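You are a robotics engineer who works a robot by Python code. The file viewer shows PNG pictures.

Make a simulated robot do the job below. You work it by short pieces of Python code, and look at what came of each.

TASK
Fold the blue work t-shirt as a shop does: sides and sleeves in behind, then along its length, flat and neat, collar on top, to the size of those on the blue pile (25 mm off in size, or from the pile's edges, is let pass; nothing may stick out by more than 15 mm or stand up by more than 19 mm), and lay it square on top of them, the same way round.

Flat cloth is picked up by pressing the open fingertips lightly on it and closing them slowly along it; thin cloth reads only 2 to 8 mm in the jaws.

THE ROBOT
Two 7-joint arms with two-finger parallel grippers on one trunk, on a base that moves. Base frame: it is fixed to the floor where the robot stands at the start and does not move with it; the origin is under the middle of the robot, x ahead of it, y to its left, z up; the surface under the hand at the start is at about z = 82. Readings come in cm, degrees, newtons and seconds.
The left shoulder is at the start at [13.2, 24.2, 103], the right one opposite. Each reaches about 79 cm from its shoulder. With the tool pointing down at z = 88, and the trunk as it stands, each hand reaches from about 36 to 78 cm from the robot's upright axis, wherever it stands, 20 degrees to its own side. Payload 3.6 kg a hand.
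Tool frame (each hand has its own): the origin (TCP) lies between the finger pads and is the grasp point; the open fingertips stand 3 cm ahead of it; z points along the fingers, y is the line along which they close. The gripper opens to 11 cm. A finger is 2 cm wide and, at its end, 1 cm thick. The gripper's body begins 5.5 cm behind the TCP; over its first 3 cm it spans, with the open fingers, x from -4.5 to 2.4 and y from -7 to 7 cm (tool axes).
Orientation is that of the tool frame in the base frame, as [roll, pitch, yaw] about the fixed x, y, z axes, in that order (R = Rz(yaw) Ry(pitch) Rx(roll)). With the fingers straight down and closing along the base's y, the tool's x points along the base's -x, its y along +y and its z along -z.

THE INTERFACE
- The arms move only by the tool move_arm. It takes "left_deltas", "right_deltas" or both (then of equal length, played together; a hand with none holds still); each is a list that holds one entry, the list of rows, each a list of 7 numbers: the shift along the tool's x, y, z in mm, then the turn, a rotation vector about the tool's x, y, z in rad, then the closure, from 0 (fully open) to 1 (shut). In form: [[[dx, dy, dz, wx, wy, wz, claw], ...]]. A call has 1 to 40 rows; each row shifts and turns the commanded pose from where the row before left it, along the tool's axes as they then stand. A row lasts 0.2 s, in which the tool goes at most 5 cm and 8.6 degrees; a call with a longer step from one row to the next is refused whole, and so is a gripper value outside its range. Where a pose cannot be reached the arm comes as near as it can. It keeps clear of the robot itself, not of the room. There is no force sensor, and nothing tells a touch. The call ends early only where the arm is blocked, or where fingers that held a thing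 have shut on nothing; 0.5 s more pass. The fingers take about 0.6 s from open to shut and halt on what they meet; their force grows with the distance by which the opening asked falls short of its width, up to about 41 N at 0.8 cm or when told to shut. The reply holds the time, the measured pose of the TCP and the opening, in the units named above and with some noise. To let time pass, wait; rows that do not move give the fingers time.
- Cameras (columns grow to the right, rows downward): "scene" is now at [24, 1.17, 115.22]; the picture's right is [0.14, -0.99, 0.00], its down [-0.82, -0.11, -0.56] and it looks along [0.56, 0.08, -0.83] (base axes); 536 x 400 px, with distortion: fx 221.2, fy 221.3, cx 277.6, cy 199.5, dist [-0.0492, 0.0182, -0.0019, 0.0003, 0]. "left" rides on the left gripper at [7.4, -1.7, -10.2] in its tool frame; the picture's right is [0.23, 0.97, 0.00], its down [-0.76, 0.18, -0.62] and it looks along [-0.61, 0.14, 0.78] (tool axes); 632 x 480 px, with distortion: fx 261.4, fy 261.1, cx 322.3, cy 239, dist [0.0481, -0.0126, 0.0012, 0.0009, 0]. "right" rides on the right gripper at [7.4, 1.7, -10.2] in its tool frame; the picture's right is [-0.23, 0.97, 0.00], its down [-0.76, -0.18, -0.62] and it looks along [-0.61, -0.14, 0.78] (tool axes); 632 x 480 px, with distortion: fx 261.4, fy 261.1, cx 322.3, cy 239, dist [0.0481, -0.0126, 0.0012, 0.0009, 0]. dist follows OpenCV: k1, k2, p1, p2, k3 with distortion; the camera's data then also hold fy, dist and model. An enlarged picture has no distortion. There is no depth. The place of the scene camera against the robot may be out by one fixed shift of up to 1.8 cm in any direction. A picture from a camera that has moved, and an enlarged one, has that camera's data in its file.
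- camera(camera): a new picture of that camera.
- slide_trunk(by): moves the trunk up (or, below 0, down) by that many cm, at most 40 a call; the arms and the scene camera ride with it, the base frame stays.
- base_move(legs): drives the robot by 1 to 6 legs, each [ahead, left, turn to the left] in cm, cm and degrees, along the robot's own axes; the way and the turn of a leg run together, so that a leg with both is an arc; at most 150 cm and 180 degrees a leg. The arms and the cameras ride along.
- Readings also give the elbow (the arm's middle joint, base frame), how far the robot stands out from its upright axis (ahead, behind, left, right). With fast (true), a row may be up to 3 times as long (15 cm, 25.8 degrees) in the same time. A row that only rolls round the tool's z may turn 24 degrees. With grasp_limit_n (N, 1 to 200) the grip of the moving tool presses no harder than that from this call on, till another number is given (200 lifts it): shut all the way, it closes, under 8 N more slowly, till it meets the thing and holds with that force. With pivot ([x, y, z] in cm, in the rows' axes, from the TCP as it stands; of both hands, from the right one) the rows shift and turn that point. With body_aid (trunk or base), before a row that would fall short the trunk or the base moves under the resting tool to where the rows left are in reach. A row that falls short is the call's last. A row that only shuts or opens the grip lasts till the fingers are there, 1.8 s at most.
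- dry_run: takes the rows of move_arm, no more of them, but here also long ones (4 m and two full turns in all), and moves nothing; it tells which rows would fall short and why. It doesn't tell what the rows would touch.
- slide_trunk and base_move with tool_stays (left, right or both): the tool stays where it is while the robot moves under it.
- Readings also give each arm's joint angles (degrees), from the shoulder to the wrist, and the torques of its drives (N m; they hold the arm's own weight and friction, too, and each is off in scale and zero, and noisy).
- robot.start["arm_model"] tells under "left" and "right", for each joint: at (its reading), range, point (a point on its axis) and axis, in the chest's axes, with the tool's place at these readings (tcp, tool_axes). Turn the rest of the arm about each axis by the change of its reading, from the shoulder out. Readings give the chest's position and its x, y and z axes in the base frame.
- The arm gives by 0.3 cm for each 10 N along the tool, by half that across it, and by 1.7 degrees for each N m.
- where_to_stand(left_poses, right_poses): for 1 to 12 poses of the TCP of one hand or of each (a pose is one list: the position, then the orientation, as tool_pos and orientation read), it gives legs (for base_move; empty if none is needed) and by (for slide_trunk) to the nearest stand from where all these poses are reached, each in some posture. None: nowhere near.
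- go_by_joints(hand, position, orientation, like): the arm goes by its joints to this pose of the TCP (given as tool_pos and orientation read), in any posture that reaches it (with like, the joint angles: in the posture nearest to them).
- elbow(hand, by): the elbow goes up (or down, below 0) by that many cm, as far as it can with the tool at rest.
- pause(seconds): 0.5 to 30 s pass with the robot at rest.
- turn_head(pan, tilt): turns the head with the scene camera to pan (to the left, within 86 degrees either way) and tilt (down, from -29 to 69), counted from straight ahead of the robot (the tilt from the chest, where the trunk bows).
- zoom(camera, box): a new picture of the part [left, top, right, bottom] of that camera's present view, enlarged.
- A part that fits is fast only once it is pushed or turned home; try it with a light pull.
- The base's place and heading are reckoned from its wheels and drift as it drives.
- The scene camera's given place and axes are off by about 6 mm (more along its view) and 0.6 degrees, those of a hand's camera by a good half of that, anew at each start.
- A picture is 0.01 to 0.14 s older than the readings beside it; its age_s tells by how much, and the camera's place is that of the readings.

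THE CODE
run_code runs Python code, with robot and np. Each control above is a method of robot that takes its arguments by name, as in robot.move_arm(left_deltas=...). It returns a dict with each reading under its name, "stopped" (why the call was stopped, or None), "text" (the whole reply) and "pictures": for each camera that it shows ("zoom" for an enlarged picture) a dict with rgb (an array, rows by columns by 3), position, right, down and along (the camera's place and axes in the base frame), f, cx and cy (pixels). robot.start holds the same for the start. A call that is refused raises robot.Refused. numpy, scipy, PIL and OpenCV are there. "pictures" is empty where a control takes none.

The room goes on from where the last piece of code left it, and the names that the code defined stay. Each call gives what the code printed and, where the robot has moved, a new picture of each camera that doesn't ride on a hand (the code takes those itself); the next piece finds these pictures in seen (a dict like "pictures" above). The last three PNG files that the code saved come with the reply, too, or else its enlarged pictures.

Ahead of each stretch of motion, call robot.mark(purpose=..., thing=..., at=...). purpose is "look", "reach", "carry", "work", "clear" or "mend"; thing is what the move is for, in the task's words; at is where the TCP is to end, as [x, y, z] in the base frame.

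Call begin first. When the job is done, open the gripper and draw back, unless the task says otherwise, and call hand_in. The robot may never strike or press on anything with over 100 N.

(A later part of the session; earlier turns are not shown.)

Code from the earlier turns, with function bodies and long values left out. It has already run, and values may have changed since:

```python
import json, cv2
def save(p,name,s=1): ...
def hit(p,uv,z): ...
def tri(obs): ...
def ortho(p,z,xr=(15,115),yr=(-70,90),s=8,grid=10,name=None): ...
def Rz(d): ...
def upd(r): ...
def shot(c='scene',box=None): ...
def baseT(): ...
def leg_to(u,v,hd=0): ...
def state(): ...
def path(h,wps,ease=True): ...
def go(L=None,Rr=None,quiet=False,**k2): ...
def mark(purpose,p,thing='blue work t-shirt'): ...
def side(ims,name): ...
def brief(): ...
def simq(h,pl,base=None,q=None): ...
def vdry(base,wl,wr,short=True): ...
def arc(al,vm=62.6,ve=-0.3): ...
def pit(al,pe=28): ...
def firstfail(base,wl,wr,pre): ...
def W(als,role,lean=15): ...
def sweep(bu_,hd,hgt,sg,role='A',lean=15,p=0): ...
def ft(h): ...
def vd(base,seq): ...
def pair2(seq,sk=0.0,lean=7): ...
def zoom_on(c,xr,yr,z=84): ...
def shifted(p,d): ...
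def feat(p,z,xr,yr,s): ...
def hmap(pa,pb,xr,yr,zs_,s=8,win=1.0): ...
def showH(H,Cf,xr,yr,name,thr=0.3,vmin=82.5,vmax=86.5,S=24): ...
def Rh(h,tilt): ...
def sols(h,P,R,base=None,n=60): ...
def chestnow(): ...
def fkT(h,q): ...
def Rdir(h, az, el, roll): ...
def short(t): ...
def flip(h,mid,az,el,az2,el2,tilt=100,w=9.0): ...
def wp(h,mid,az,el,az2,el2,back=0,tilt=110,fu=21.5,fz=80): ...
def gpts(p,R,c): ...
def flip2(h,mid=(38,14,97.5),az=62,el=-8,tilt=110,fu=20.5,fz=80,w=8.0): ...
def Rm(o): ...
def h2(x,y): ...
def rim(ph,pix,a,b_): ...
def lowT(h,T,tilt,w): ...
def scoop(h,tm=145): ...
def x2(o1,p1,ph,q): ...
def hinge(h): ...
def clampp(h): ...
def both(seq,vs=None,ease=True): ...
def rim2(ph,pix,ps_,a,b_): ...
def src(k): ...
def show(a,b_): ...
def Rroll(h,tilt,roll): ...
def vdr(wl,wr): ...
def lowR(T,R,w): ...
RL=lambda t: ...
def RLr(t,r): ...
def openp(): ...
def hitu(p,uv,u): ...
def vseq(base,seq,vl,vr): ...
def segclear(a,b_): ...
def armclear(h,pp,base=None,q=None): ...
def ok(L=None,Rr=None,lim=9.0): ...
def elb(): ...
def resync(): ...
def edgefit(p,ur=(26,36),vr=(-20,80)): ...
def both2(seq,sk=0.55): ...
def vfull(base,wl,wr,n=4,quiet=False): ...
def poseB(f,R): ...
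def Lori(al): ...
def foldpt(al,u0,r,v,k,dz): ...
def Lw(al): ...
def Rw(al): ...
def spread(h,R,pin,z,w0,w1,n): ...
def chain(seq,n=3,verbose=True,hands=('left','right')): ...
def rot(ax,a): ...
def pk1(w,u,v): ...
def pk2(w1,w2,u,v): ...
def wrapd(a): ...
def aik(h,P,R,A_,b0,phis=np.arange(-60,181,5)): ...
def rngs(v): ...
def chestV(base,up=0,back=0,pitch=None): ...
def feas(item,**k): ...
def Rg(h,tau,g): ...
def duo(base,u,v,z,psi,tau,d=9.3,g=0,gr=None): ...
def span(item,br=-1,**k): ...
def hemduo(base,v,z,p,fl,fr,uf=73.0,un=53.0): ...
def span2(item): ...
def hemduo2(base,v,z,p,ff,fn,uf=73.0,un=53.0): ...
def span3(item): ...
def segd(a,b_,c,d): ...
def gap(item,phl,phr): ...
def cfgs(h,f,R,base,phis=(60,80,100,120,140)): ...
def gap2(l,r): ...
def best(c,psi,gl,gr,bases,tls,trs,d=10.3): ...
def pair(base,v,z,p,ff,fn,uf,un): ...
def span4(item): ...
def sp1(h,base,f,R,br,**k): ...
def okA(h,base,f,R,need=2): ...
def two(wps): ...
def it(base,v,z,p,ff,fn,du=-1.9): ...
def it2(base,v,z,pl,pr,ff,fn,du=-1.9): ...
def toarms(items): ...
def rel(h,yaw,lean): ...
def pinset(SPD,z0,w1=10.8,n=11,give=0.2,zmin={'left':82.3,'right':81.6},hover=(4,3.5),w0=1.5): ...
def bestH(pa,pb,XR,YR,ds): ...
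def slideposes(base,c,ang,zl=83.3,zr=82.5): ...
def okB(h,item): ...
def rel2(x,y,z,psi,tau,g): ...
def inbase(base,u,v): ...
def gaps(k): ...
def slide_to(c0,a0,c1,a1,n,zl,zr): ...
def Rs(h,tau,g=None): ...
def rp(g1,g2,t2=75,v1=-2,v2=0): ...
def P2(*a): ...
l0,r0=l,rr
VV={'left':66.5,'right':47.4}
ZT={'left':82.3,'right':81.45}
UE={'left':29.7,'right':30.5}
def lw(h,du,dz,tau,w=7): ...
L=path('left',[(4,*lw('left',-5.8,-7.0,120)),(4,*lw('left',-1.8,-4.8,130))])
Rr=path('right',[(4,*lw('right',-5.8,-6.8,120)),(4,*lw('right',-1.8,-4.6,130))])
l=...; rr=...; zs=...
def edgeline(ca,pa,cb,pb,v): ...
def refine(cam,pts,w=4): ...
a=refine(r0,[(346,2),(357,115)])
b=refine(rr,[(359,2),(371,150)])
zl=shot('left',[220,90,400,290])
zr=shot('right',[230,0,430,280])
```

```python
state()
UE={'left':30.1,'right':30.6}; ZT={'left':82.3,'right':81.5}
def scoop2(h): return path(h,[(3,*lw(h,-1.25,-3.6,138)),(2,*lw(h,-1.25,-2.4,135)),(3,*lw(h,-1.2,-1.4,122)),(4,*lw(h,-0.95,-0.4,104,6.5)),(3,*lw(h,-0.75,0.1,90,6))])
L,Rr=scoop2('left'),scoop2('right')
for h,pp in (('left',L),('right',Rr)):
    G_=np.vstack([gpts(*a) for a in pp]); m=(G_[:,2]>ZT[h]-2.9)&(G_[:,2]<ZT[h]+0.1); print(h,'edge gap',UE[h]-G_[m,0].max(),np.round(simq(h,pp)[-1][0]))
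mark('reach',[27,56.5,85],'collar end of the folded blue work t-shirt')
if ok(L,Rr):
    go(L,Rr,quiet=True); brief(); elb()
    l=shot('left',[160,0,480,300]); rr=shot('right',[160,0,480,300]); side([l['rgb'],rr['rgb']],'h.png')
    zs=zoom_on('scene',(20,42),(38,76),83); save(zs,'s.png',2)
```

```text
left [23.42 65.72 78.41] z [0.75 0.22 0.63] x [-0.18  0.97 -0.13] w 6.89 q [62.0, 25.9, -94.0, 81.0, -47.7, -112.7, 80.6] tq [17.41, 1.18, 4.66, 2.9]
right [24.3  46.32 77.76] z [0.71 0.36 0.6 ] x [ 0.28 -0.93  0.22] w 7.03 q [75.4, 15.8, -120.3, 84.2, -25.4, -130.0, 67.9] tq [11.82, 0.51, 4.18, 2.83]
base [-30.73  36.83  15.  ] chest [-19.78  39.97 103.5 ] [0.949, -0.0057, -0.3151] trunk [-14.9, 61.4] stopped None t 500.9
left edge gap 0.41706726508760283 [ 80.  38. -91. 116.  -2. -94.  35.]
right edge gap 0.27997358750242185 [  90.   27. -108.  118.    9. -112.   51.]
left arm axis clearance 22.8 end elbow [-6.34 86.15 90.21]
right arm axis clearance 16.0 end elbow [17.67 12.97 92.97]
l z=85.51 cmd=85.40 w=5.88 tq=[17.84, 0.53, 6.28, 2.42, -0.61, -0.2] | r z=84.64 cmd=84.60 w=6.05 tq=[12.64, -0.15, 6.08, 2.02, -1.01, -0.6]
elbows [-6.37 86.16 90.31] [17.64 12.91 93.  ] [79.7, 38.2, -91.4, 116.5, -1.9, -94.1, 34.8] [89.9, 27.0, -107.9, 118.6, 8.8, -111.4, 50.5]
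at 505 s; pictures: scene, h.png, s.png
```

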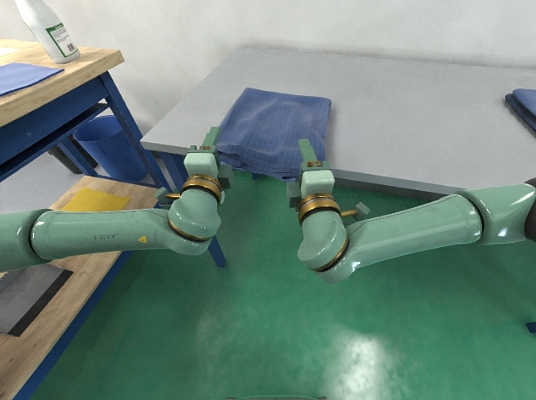

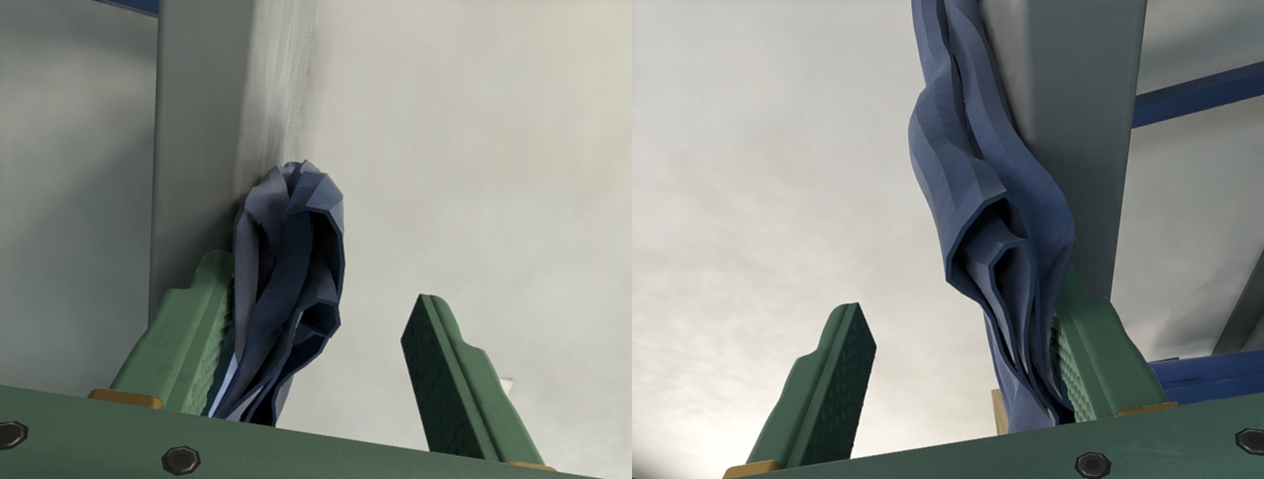

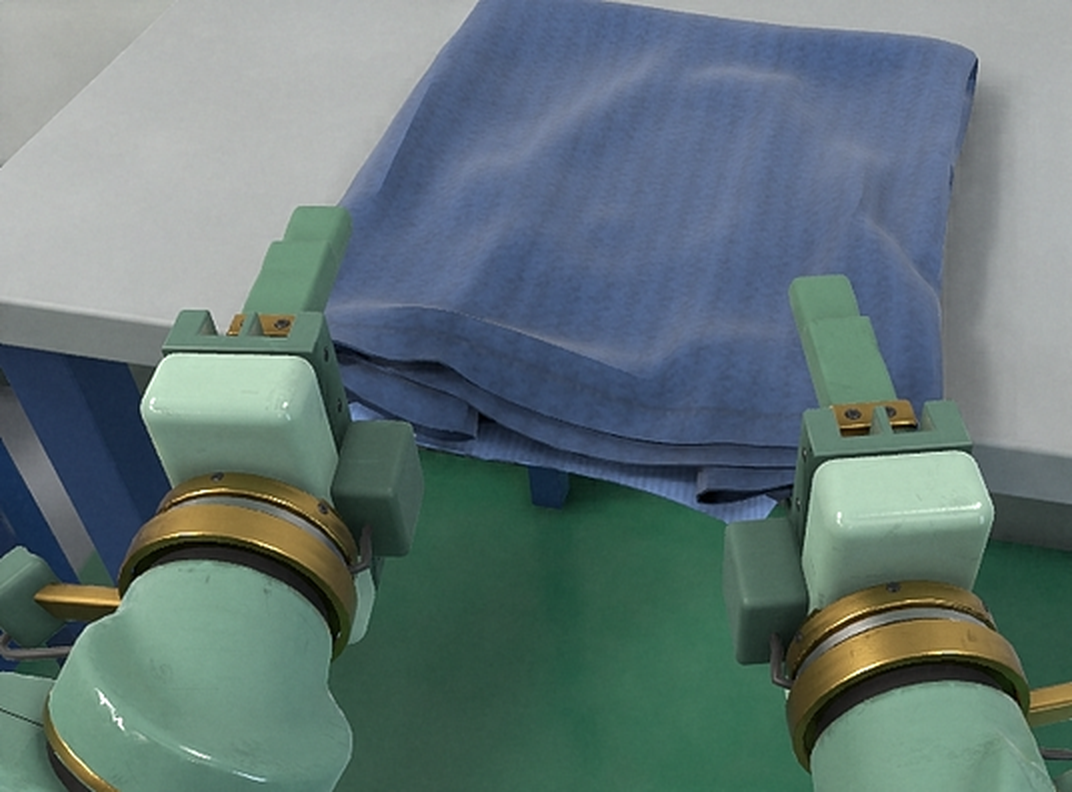

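```python
def closeh(h):
    pl=[lw(h,-0.75,0.1,90,w) for w in np.linspace(6,0.9,7)[1:]]
    pl.append((pl[-1][0],pl[-1][1],1.0)); return pl
L,Rr=closeh('left'),closeh('right')
mark('work',L[-1][0],'collar end of the folded blue work t-shirt')
assert ok(L,Rr); go(L,Rr,quiet=True); brief(); print(ft('left'),ft('right'))
l=shot('left',[200,60,440,270]); rr=shot('right',[200,60,440,270]); side([l['rgb'],rr['rgb']],'h.png')
zs=zoom_on('scene',(20,42),(38,76),83); save(zs,'s.png',2)
fa,fb=ft('left'),ft('right'); cen=(fa+fb)/2; D=np.linalg.norm((fa-fb)[:2])/2; DZ=(fa-fb)[2]/2; PSI0=np.degrees(np.arctan2(-(fa-fb)[0],(fa-fb)[1])); print(cen,D,DZ,PSI0)
```

```text
left arm axis clearance 22.8 end elbow [-6.53 85.67 89.26]
right arm axis clearance 16.6 end elbow [17.23 13.3  91.77]
l z=83.01 cmd=82.85 w=0.8 tq=[17.83, 1.09, 6.09, 2.48, -0.57, -0.2] | r z=82.11 cmd=82.05 w=0.84 tq=[13.19, 0.13, 5.69, 2.7, -0.89, -0.48]
[29.35 66.5  82.85] [29.85 47.4  82.05]
[29.6  56.95 82.45] 9.55327169089208 0.3999999999999986 1.4995470379776343
at 511 s; pictures: scene, h.png, s.png
```

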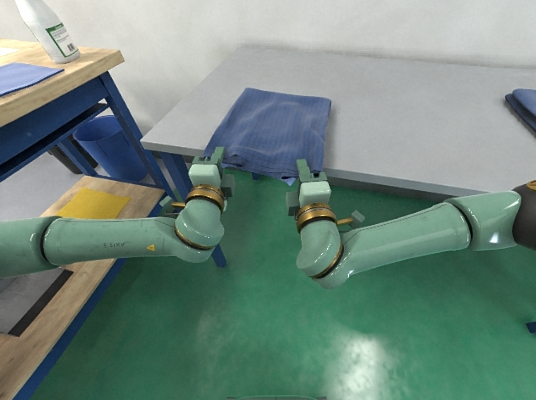

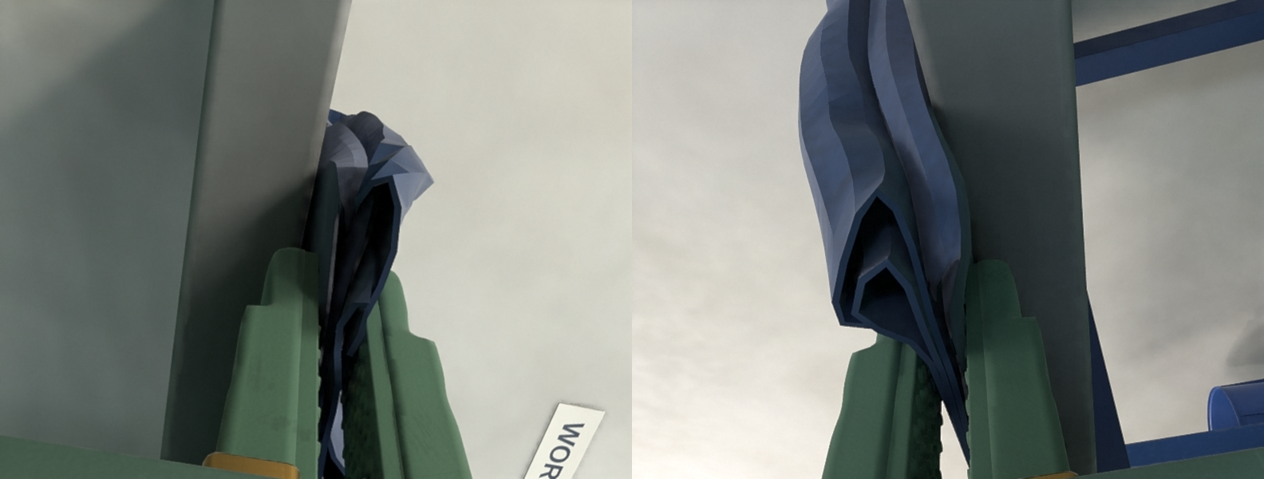

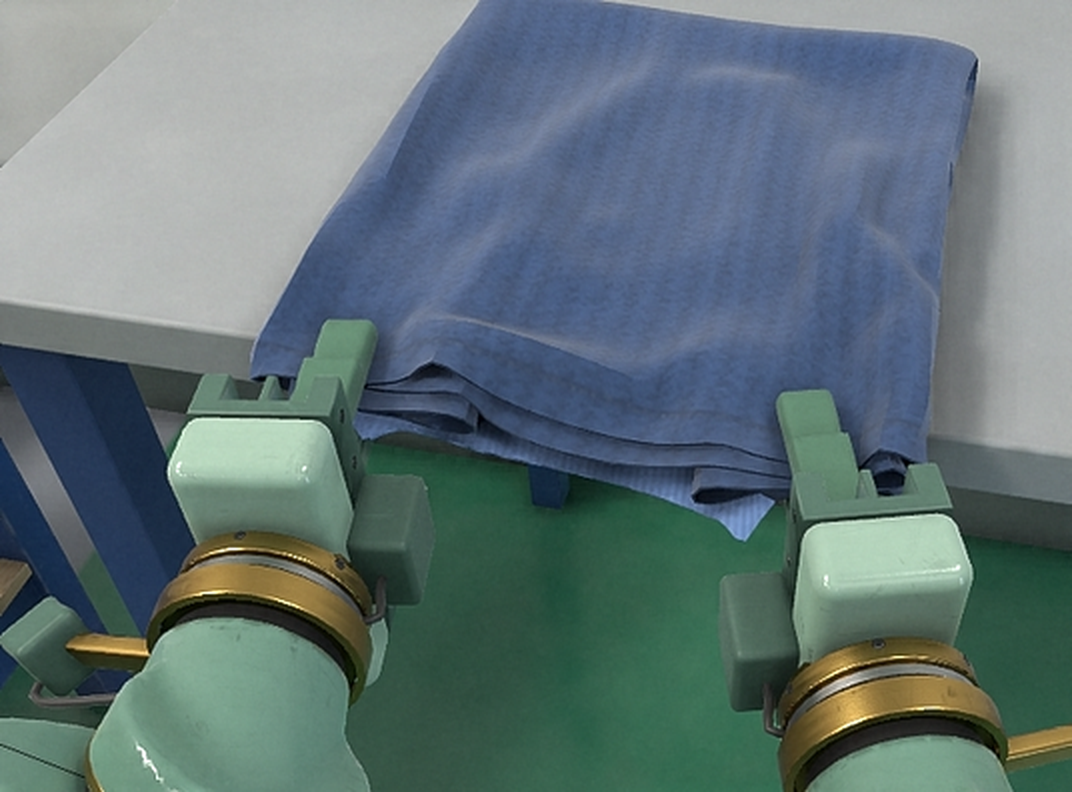

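```python
def pose(u,v,z,psi,tau,gl,gr,base=None,d=None):
    Z=Rz(psi); c=np.array([u,v,z],float); d=D if d is None else d
    return (base,(c+Z@[0,d,DZ],Z@Rg('left',tau,gl)),(c-Z@[0,d,DZ],Z@Rg('right',tau,gr)))
def frombase(x,y,z,psi,tau,gl,gr):
    bu,bv,bh=baseT(); p=Rz(bh)[:2,:2]@[x,y]; return pose(bu+p[0],bv+p[1],z,psi+bh,tau,gl,gr)
wp=[(2,pose(29.5,56.95,84.3,1.4,84,12,20)),(5,pose(31.5,56.95,92,1.4,58,12,20)),(5,pose(35,57.2,102,1.4,42,13,21)),(5,pose(37,58,111.5,0,32,15,23))]
wt=[(5,frombase(65,7,114,-32,25,18,25)),(5,frombase(58,15,115,-52,15,21,28)),(5,frombase(51.5,22.5,115,-68.7,5,23,29))]
L,Rr=toarms(wp+wt); print(len(L),ok(L,Rr))
ol,or_=simq('left',L),simq('right',Rr)
for i in range(1,len(L),3):
    gl_=(0,ol[i][2],ol[i][3],L[i][0]-5.5*L[i][1][:,2],gpts(*L[i])); gr_=(0,or_[i][2],or_[i][3],Rr[i][0]-5.5*Rr[i][1][:,2],gpts(*Rr[i]))
    print(i,np.round(ol[i][0]),np.round(ol[i][2]),round(ol[i][1],1),'|',np.round(or_[i][0]),np.round(or_[i][2]),round(or_[i][1],1),'gap %.1f'%gap2(gl_,gr_))
```

```text
left arm axis clearance 23.0 end elbow [ -5.88  85.14 116.66]
right arm axis clearance 17.0 end elbow [ -0.48  33.29 127.3 ]
32 True
1 [ 81.  38. -91. 118.   6. -94.  31.] [-6. 86. 91.] 0.0 | [  91.   27. -106.  120.   15. -109.   50.] [18. 13. 93.] 0.0 gap 10.4
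4 [ 91.  38. -82. 120.  39. -99.  18.] [-4. 86. 95.] 0.0 | [  99.   30.  -95.  124.   40. -104.   42.] [19. 11. 98.] 0.0 gap 10.5
7 [ 102.   33.  -76.  111.   68. -106.    8.] [ -1.  85. 101.] 0.0 | [108.  32. -85. 119.  66. -97.  32.] [ 19.  11. 103.] 0.0 gap 10.5
10 [ 112.   26.  -72.   94.   88. -112.   -0.] [  1.  82. 106.] 0.0 | [116.  31. -79. 106.  86. -94.  20.] [ 19.  11. 107.] 0.0 gap 10.5
13 [ 121.   17.  -70.   74.   99. -119.  -10.] [  3.  78. 111.] 0.0 | [123.  27. -75.  91. 102. -98.  12.] [ 18.  13. 111.] 0.0 gap 10.4
16 [ 129.    7.  -68.   50.  105. -124.  -21.] [  3.  72. 115.] 0.0 | [ 129.   21.  -73.   75.  114. -103.    7.] [ 17.  16. 114.] 0.0 gap 10.3
19 [ 130.   10.  -66.   51.  111. -130.  -29.] [  3.  74. 116.] 0.0 | [ 136.   18.  -77.   79.  121. -108.   27.] [ 16.  17. 118.] 0.0 gap 10.0
22 [ 131.   15.  -64.   57.  121. -137.  -34.] [  1.  76. 116.] 0.0 | [ 144.   13.  -83.   83.  130. -110.   49.] [ 13.  19. 122.] 0.0 gap 9.9
25 [ 132.   22.  -64.   63.  132. -145.  -40.] [ -1.  80. 116.] 0.0 | [ 153.    3.  -86.   80.  139. -109.   69.] [  9.  24. 125.] 0.0 gap 8.2
28 [ 134.   29.  -67.   70.  143. -152.  -45.] [ -3.  83. 116.] 0.0 | [ 160.   -7.  -88.   73.  146. -108.   84.] [  5.  29. 127.] 0.0 gap 5.7
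31 [ 137.   36.  -70.   78.  153. -156.  -50.] [ -6.  85. 117.] 0.0 | [ 166.  -19.  -89.   62.  154. -108.   96.] [ -0.  33. 127.] 0.0 gap 3.3
at 511 s; pictures: scene
```

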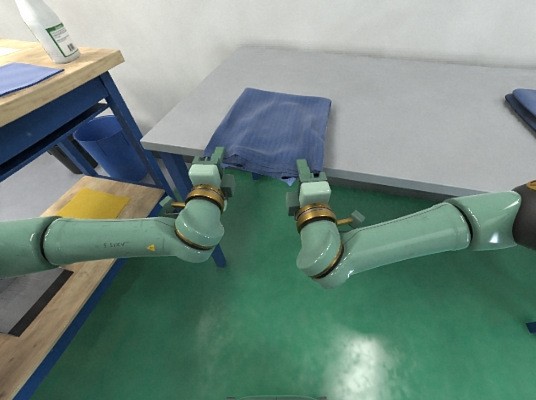

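```python
wt=[(5,frombase(65,6,114,-32,25,18,25)),(5,frombase(58,13,115,-52,15,21,28)),(5,frombase(52.6,19.2,115,-68.7,5,23,29))]
Lall,Rall=toarms(wp+wt)
mark('carry',[64,-39,90],'folded blue work t-shirt')
assert ok(Lall,Rall)
go(Lall[:17],Rall[:17],quiet=True); brief(); elb()
s=shot(); l=shot('left'); rr=shot('right'); side([l['rgb'],rr['rgb']],'h.png'); save(s,'s.png',2)
```

```text
left arm axis clearance 23.0 end elbow [ -3.87  82.97 117.02]
right arm axis clearance 17.0 end elbow [  1.51  30.21 128.13]
l z=114.45 cmd=114.36 w=0.78 tq=[24.25, 1.97, 4.36, 0.79, -0.26, 0.16] | r z=113.47 cmd=113.44 w=0.84 tq=[16.3, 1.63, 5.68, -0.74, -0.31, 0.4]
elbows [  3.31  72.76 114.79] [ 17.48  16.08 114.1 ] [128.4, 7.7, -67.3, 51.4, 104.4, -125.1, -20.2] [128.2, 21.0, -71.9, 76.2, 113.6, -104.0, 7.7]
at 516 s; pictures: scene, h.png, s.png
```

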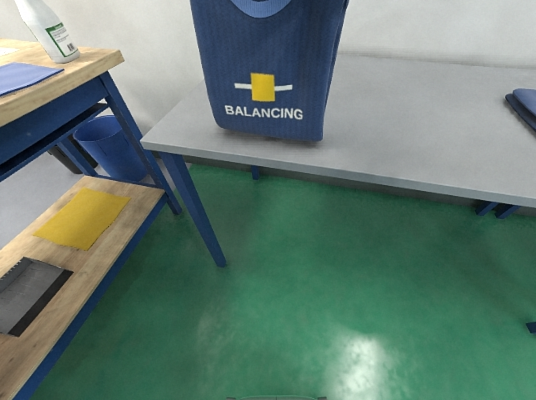

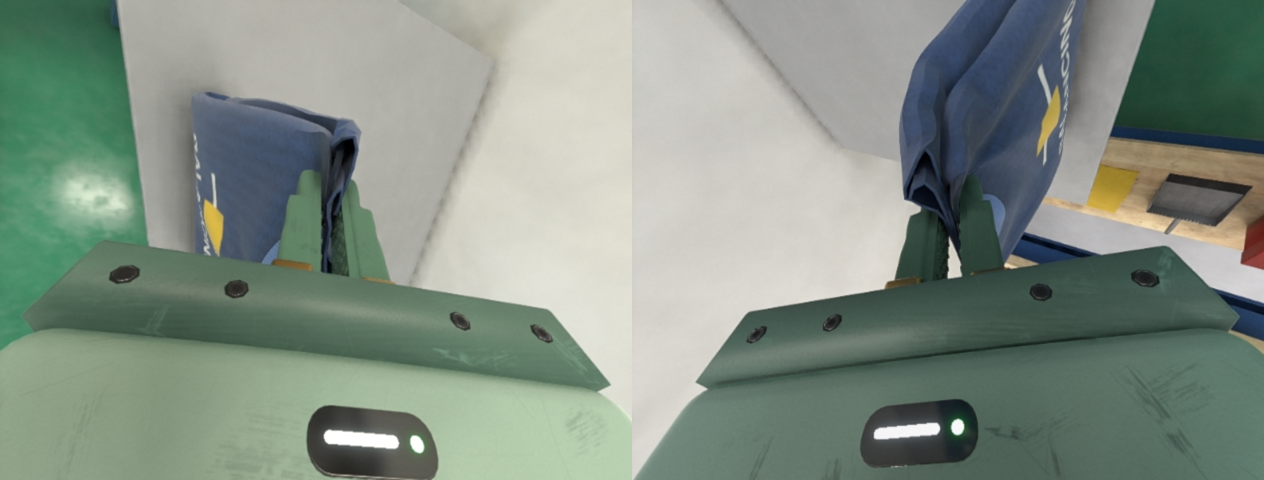

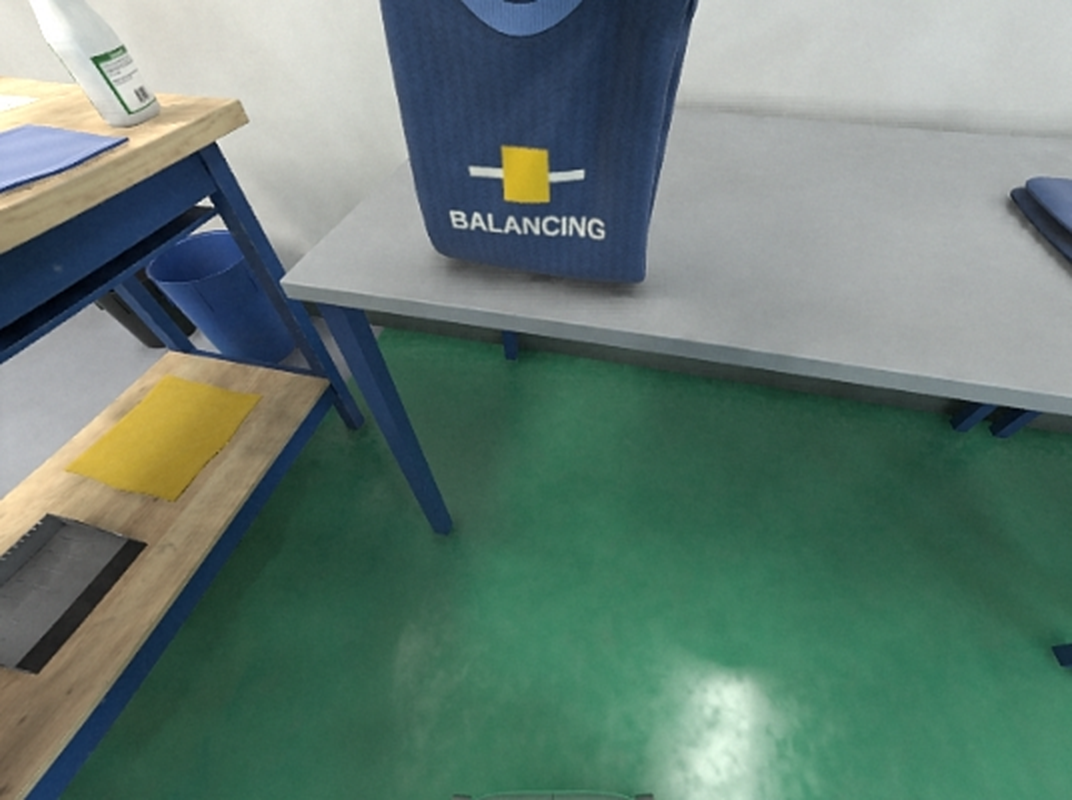

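```python
assert ok(Lall[17:],Rall[17:])
r=go(Lall[17:],Rall[17:],quiet=True); brief(); elb()
if not r['stopped']:
    s1=shot()
    r=upd(robot.base_move(legs=[leg_to(8,-6,-20)])); resync(); print(r['stopped'],baseT(),ft('left'),ft('right')); brief(); elb()
    s=shot(); l=shot('left'); rr=shot('right'); side([l['rgb'],rr['rgb']],'h.png'); save(s,'s.png',2)
    side([ortho(p,85,xr=(42,86),yr=(-54,2),s=8,grid=2) for p in (s,l,rr)],'o0.png')
```

```text
left arm axis clearance 42.9 end elbow [ -3.81  82.96 116.95]
right arm axis clearance 35.7 end elbow [  1.68  30.27 127.99]
l z=118.20 cmd=118.15 w=0.78 tq=[19.55, -0.94, 5.17, -0.69, -0.29, 0.1] | r z=117.26 cmd=117.21 w=0.84 tq=[9.65, 8.4, 4.74, -3.16, -0.41, 0.08]
elbows [ -5.24  83.19 118.7 ] [  4.72  31.67 125.22] [141.0, 31.3, -77.9, 74.1, 148.0, -144.6, -57.6] [155.5, -13.1, -77.1, 70.3, 146.1, -121.0, 107.5]
None (np.float64(7.661557669040593), np.float64(-6.177259431492681), np.float64(-19.999999999999993)) [ 72.89  -5.86 115.49] [ 53.82  -6.28 114.64]
l z=118.24 cmd=118.24 w=0.78 tq=[19.45, -1.28, 5.24, -0.69, -0.26, 0.06] | r z=117.25 cmd=117.25 w=0.84 tq=[9.35, 7.51, 4.57, -3.31, -0.44, -0.03]
elbows [ 54.81  17.16 118.71] [ 33.51 -30.76 125.21] [140.9, 31.3, -77.9, 74.1, 147.9, -144.6, -57.5] [155.5, -13.0, -77.1, 70.4, 146.0, -120.9, 107.4]
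at 528 s; pictures: scene, h.png, s.png, o0.png
```

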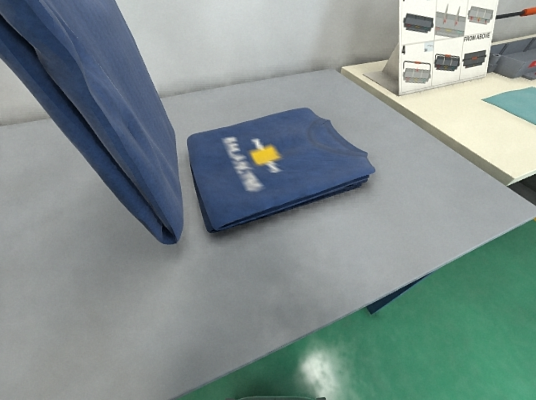

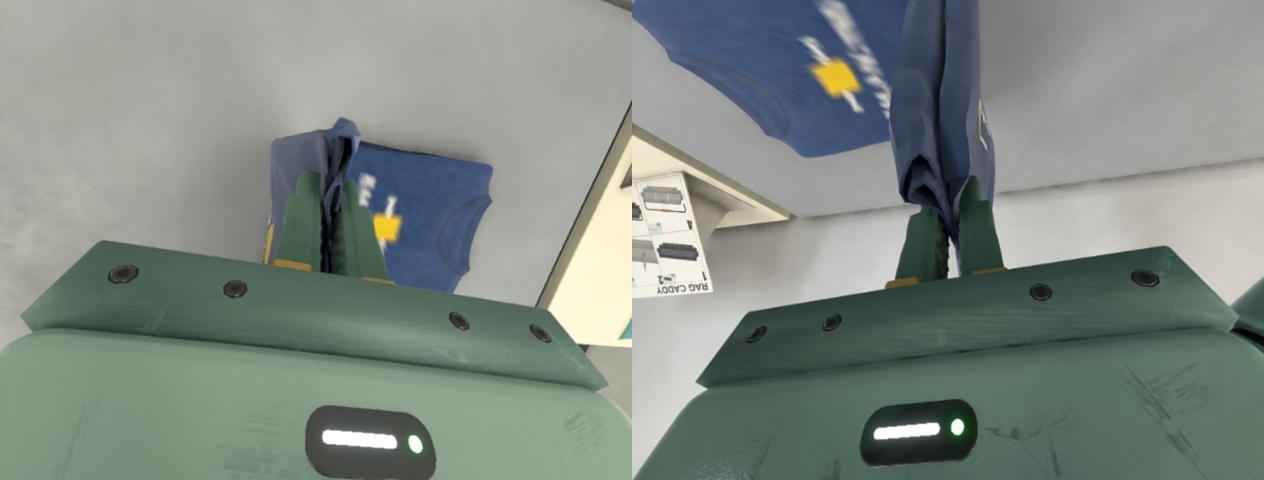

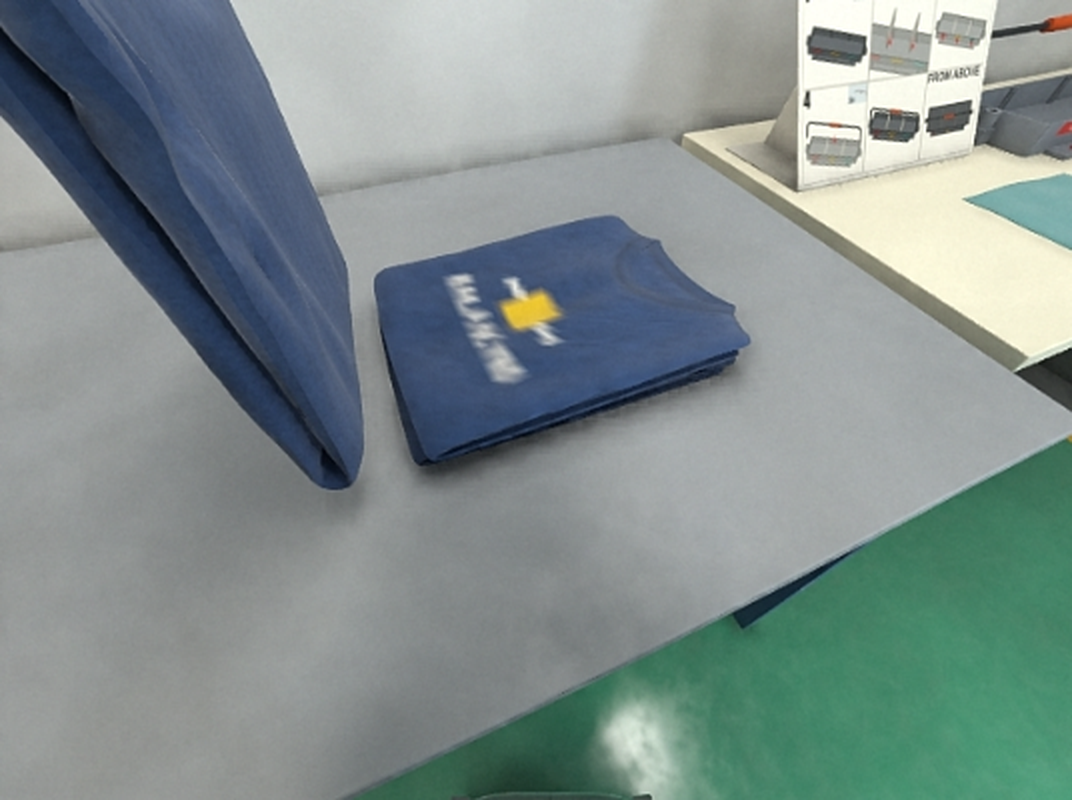

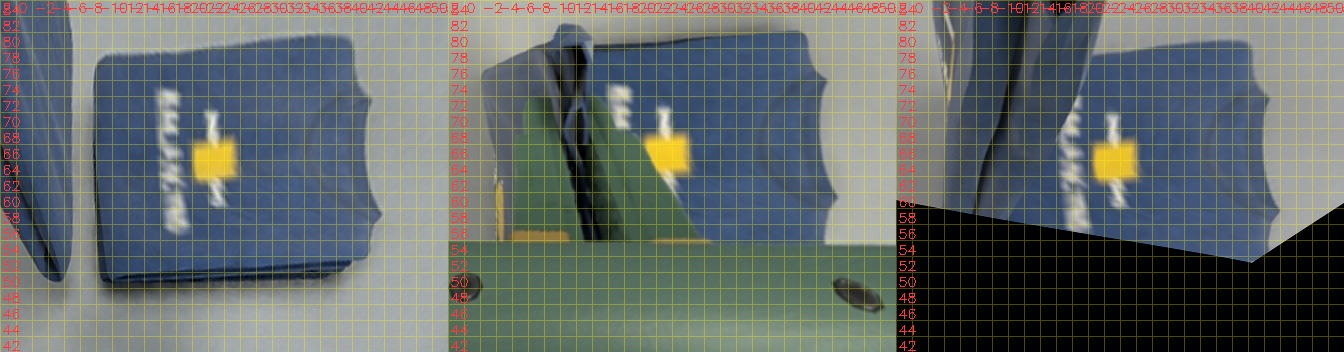

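```python
zs=shot('scene',[150,95,390,255]); zl=shot('left',[260,100,510,290]); zr=shot('right',[0,0,300,200])
save(zs,'s.png',2); side([cv2.resize(zl['rgb'],None,fx=1.1,fy=1.1),cv2.resize(zr['rgb'],None,fx=1.1,fy=1.1)],'h.png')
ortho(zs,85.0,xr=(46,86),yr=(-50,0),s=22,grid=2,name='o0.png'); print(zs['rgb'].shape,zl['rgb'].shape,zr['rgb'].shape)
def logo(p):
    im=p['rgb'].astype(int); m=(im[...,0]>150)&(im[...,1]>120)&(im[...,2]<90)
    n,lab,st,ce=cv2.connectedComponentsWithStats(m.astype(np.uint8)); k=1+st[1:,4].argmax(); return ce[k]
print(tri([(zs,logo(zs)),(zr,logo(zr))]),hit(zs,logo(zs),85.1),hit(zr,logo(zr),85.1))
```

```text
(396, 536, 3) (479, 632, 3) (479, 632, 3)
(array([ 64.98, -24.64,  85.8 ]), [array([ 1.3, -1.9]), array([ 1.9, -2.6])]) [ 65.6  -24.68  85.1 ] [ 65.6  -25.26  85.1 ]
at 528 s; pictures: s.png, h.png, o0.png
```

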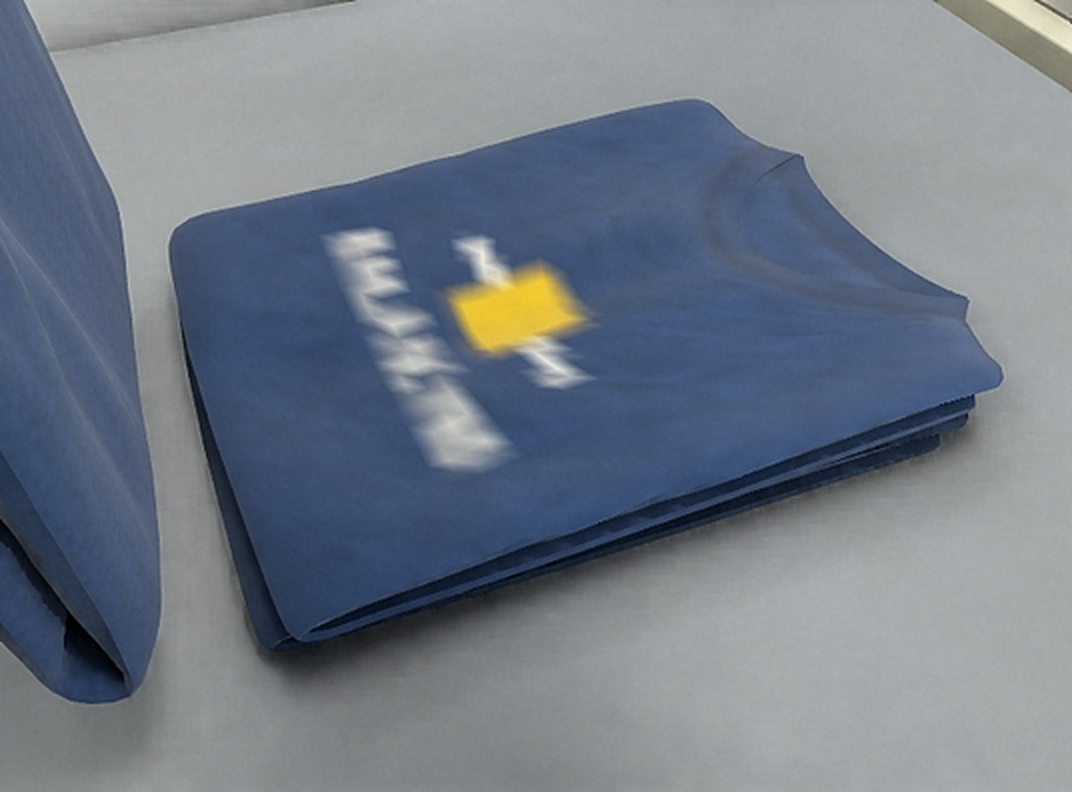

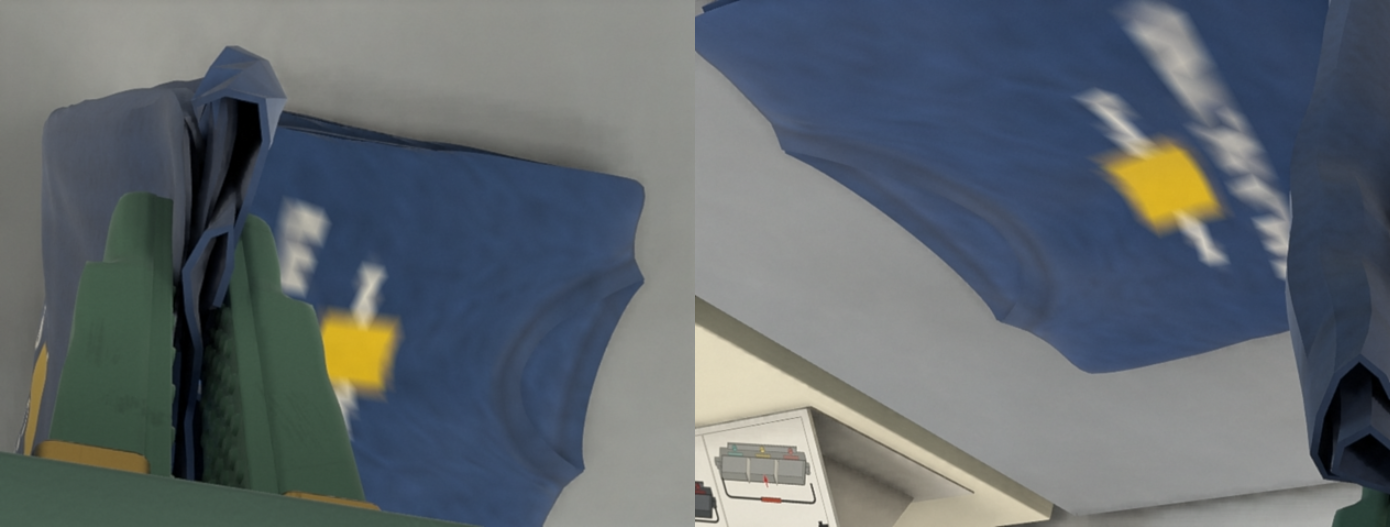

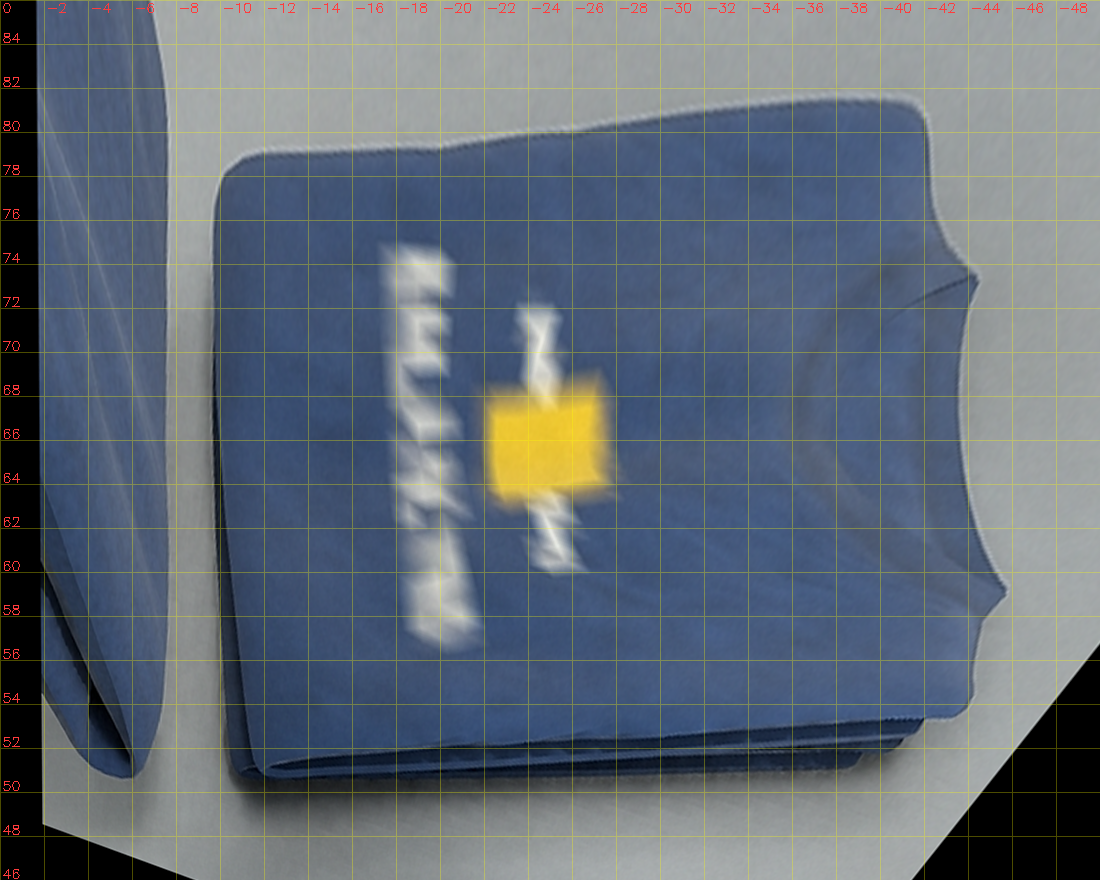

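```python
print('table edge',[np.round(hit(s,P2(*p),82),1) for p in ((172,397),(300,333),(420,274),(534,218))])
PSI=-86.7
def onpile(base,v,z,tau,gl,gr,du=0): return pose(65.2+du+(-12-v)*0.075,v,z,PSI,tau,gl,gr,base)
SA=(9.2,-14.3,-18)
layA=[(-17,112,-3,22,28),(-22.5,108,-12,20,26),(-27,104.2,-18,19,25)]
layB=[(-31,100.4,-26,17,24),(-36,94.3,-36,15,22),(-39.5,88.5,-44,14,21),(-40,86.8,-46,14,21),(-46.5,87.5,-40,14,21),(-48,94,-20,14,18)]
for SB in ((11.5,-33,-18),(11.5,-36,-20),(11,-32,-25),(11,-38,-15)):
    mids=[tuple(np.array(SA)*(1-a)+np.array(SB)*a) for a in (0.5,1)]
    seq=[onpile(SA,*k) for k in layA]+[onpile(m,*layA[-1]) for m in mids]+[onpile(SB,*k) for k in layB]
    print(SB,chain(seq)); print('   ',[gaps(k) for k in seq])
```

```text
table edge [array([32.7, -2.9, 82. ]), array([ 33.7, -19. ,  82. ]), array([ 34.4, -39.4,  82. ]), array([ 35.1, -67.2,  82. ])]
(11.5, -33, -18) left hand would fall short: row 10.. (row 10: joint 2 at its end (1 is at the shoulder); short by 2.6 cm and 2.0 degrees)
    ['2.6..4.1', '2.8..3.7', '1.5..2.0', '4.0..5.0', '3.8..4.9', '4.9..5.9', '5.3..5.5', '4.2..4.5', '3.7..4.1', None, '2.7..3.2']
(11.5, -36, -20) every row is in reach
    ['2.6..4.1', '2.8..3.7', '1.5..2.0', '4.1..5.2', '4.6..4.6', '5.0..6.0', '5.9..6.4', '5.8..5.8', '5.6..5.7', '3.1..3.8', '4.7..5.4']
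(11, -32, -25) every row is in reach
    ['2.6..4.1', '2.8..3.7', '1.5..2.0', '4.3..5.4', '5.3..5.3', '5.5..6.6', '6.2..6.6', '5.8..5.9', '5.5..5.8', '2.4..3.3', '4.8..5.4']
(11, -38, -15) every row is in reach
    ['2.6..4.1', '2.8..3.7', '1.5..2.0', '3.6..4.7', '2.7..3.7', '4.1..5.0', '4.9..5.4', '4.6..4.6', '4.4..4.5', '0.5..1.4', '3.4..4.0']
at 528 s; pictures: scene
```

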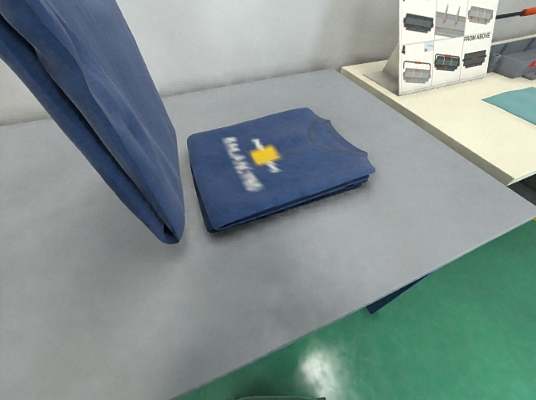

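```python
mark('carry',[67,-40,89],'folded blue work t-shirt')
r=upd(robot.base_move(legs=[leg_to(9.2,-14.2,-18)])); resync(); print(r['stopped'],baseT(),ft('left'),ft('right'))
zs=shot('scene',[130,95,370,275]); l=shot('left'); rr=shot('right'); side([l['rgb'],rr['rgb']],'h.png'); save(zs,'s.png',2)
ortho(zs,85.3,xr=(46,86),yr=(-50,0),s=20,grid=2,name='o0.png')
```

```text
None (np.float64(9.035930352421959), np.float64(-14.043395695706204), np.float64(-17.999999999999993)) [ 74.41 -11.75 115.43] [ 55.35 -12.84 114.64]
at 530 s; pictures: scene, h.png, s.png, o0.png
```

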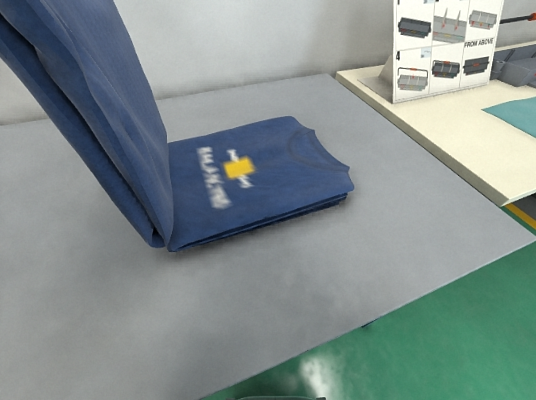

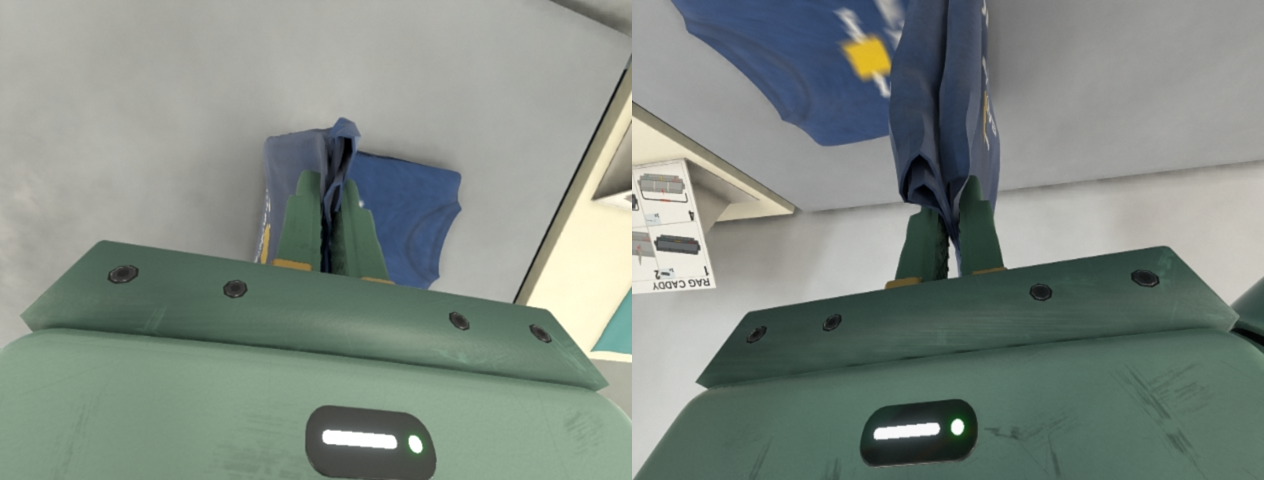

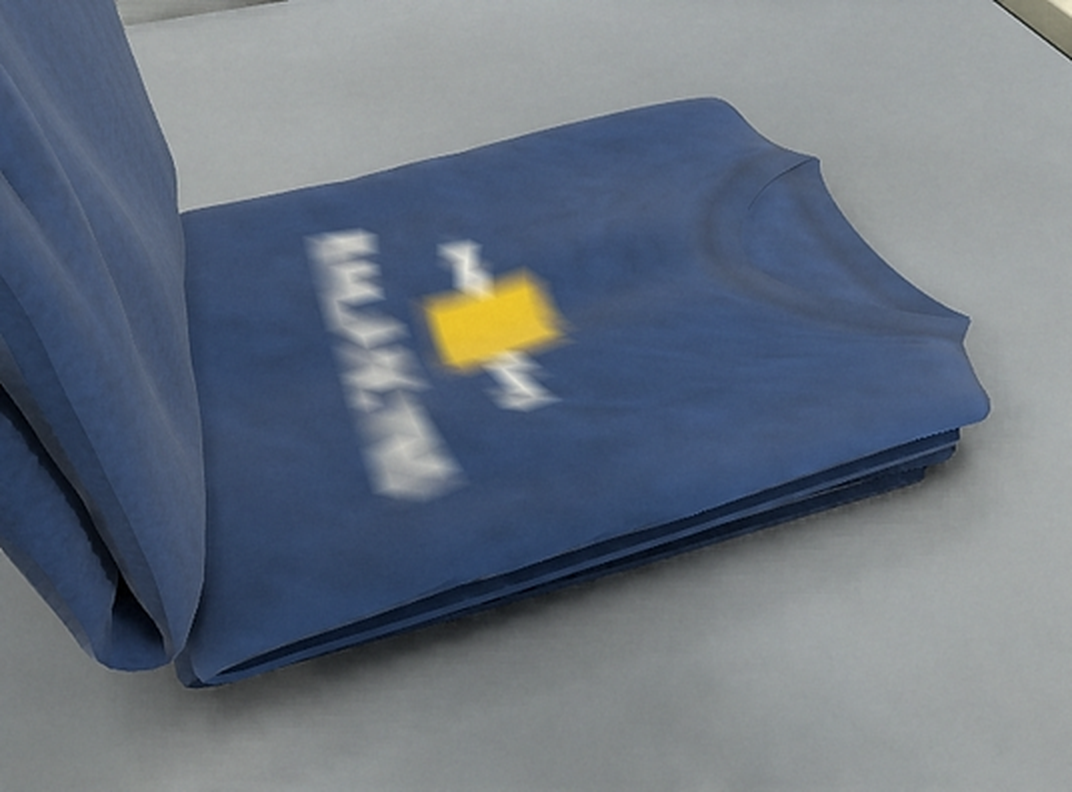

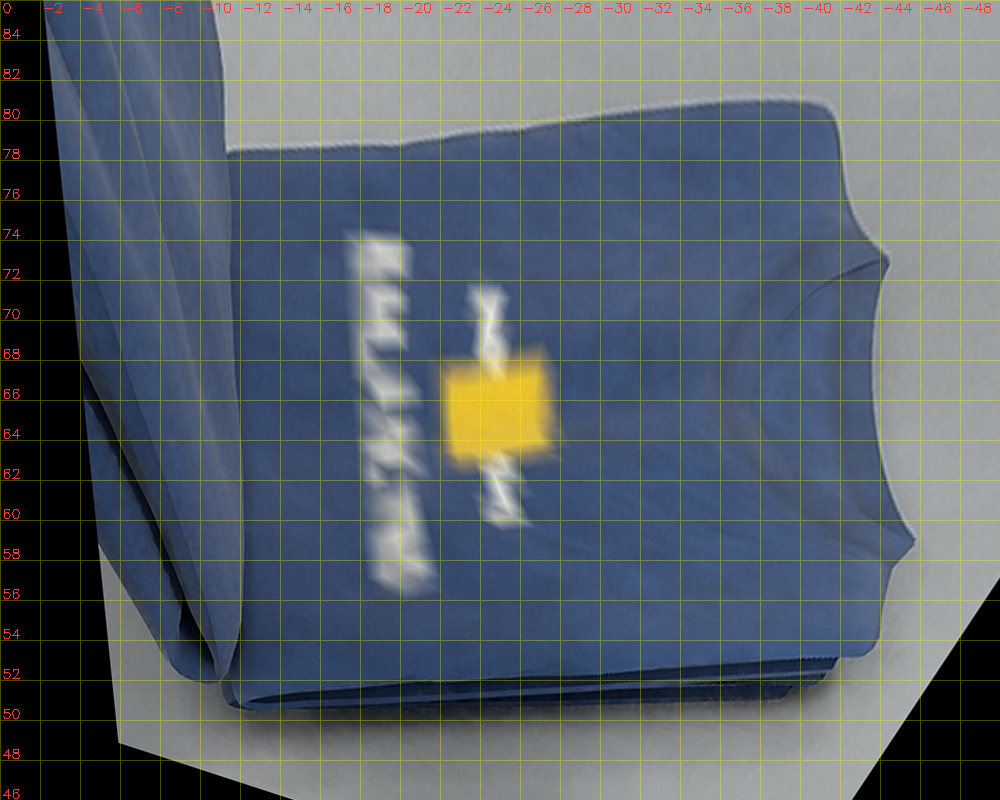

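```python
SA=baseT()
L,Rr=toarms([(4,onpile(SA,-15.3,115.9,0,25,31,-0.4))])
if ok(L,Rr):
    go(L,Rr,quiet=True); brief(); elb()
    zs=shot('scene',[130,95,370,275]); l=shot('left'); rr=shot('right'); side([l['rgb'],rr['rgb']],'h.png'); save(zs,'s.png',2)
    side([ortho(zs,85.3,xr=(46,86),yr=(-30,0),s=20,grid=2),ortho(l,85.6,xr=(46,86),yr=(-30,0),s=20,grid=2)],'o0.png')
```

```text
left arm axis clearance 21.0 end elbow [ 55.19   6.54 120.13]
right arm axis clearance 26.7 end elbow [ 36.4  -42.77 125.03]
l z=119.05 cmd=119.02 w=0.78 tq=[20.2, -0.26, 4.88, -0.99, -0.3, -0.02] | r z=118.03 cmd=118.07 w=0.84 tq=[9.55, 6.77, 4.8, -3.8, -0.35, 0.03]
elbows [ 54.76   6.78 120.7 ] [ 36.28 -42.75 125.11] [144.5, 23.6, -83.8, 67.6, 147.0, -143.7, -60.4] [153.0, -4.7, -75.3, 79.0, 142.6, -116.9, 108.5]
at 533 s; pictures: scene, h.png, s.png, o0.png
```

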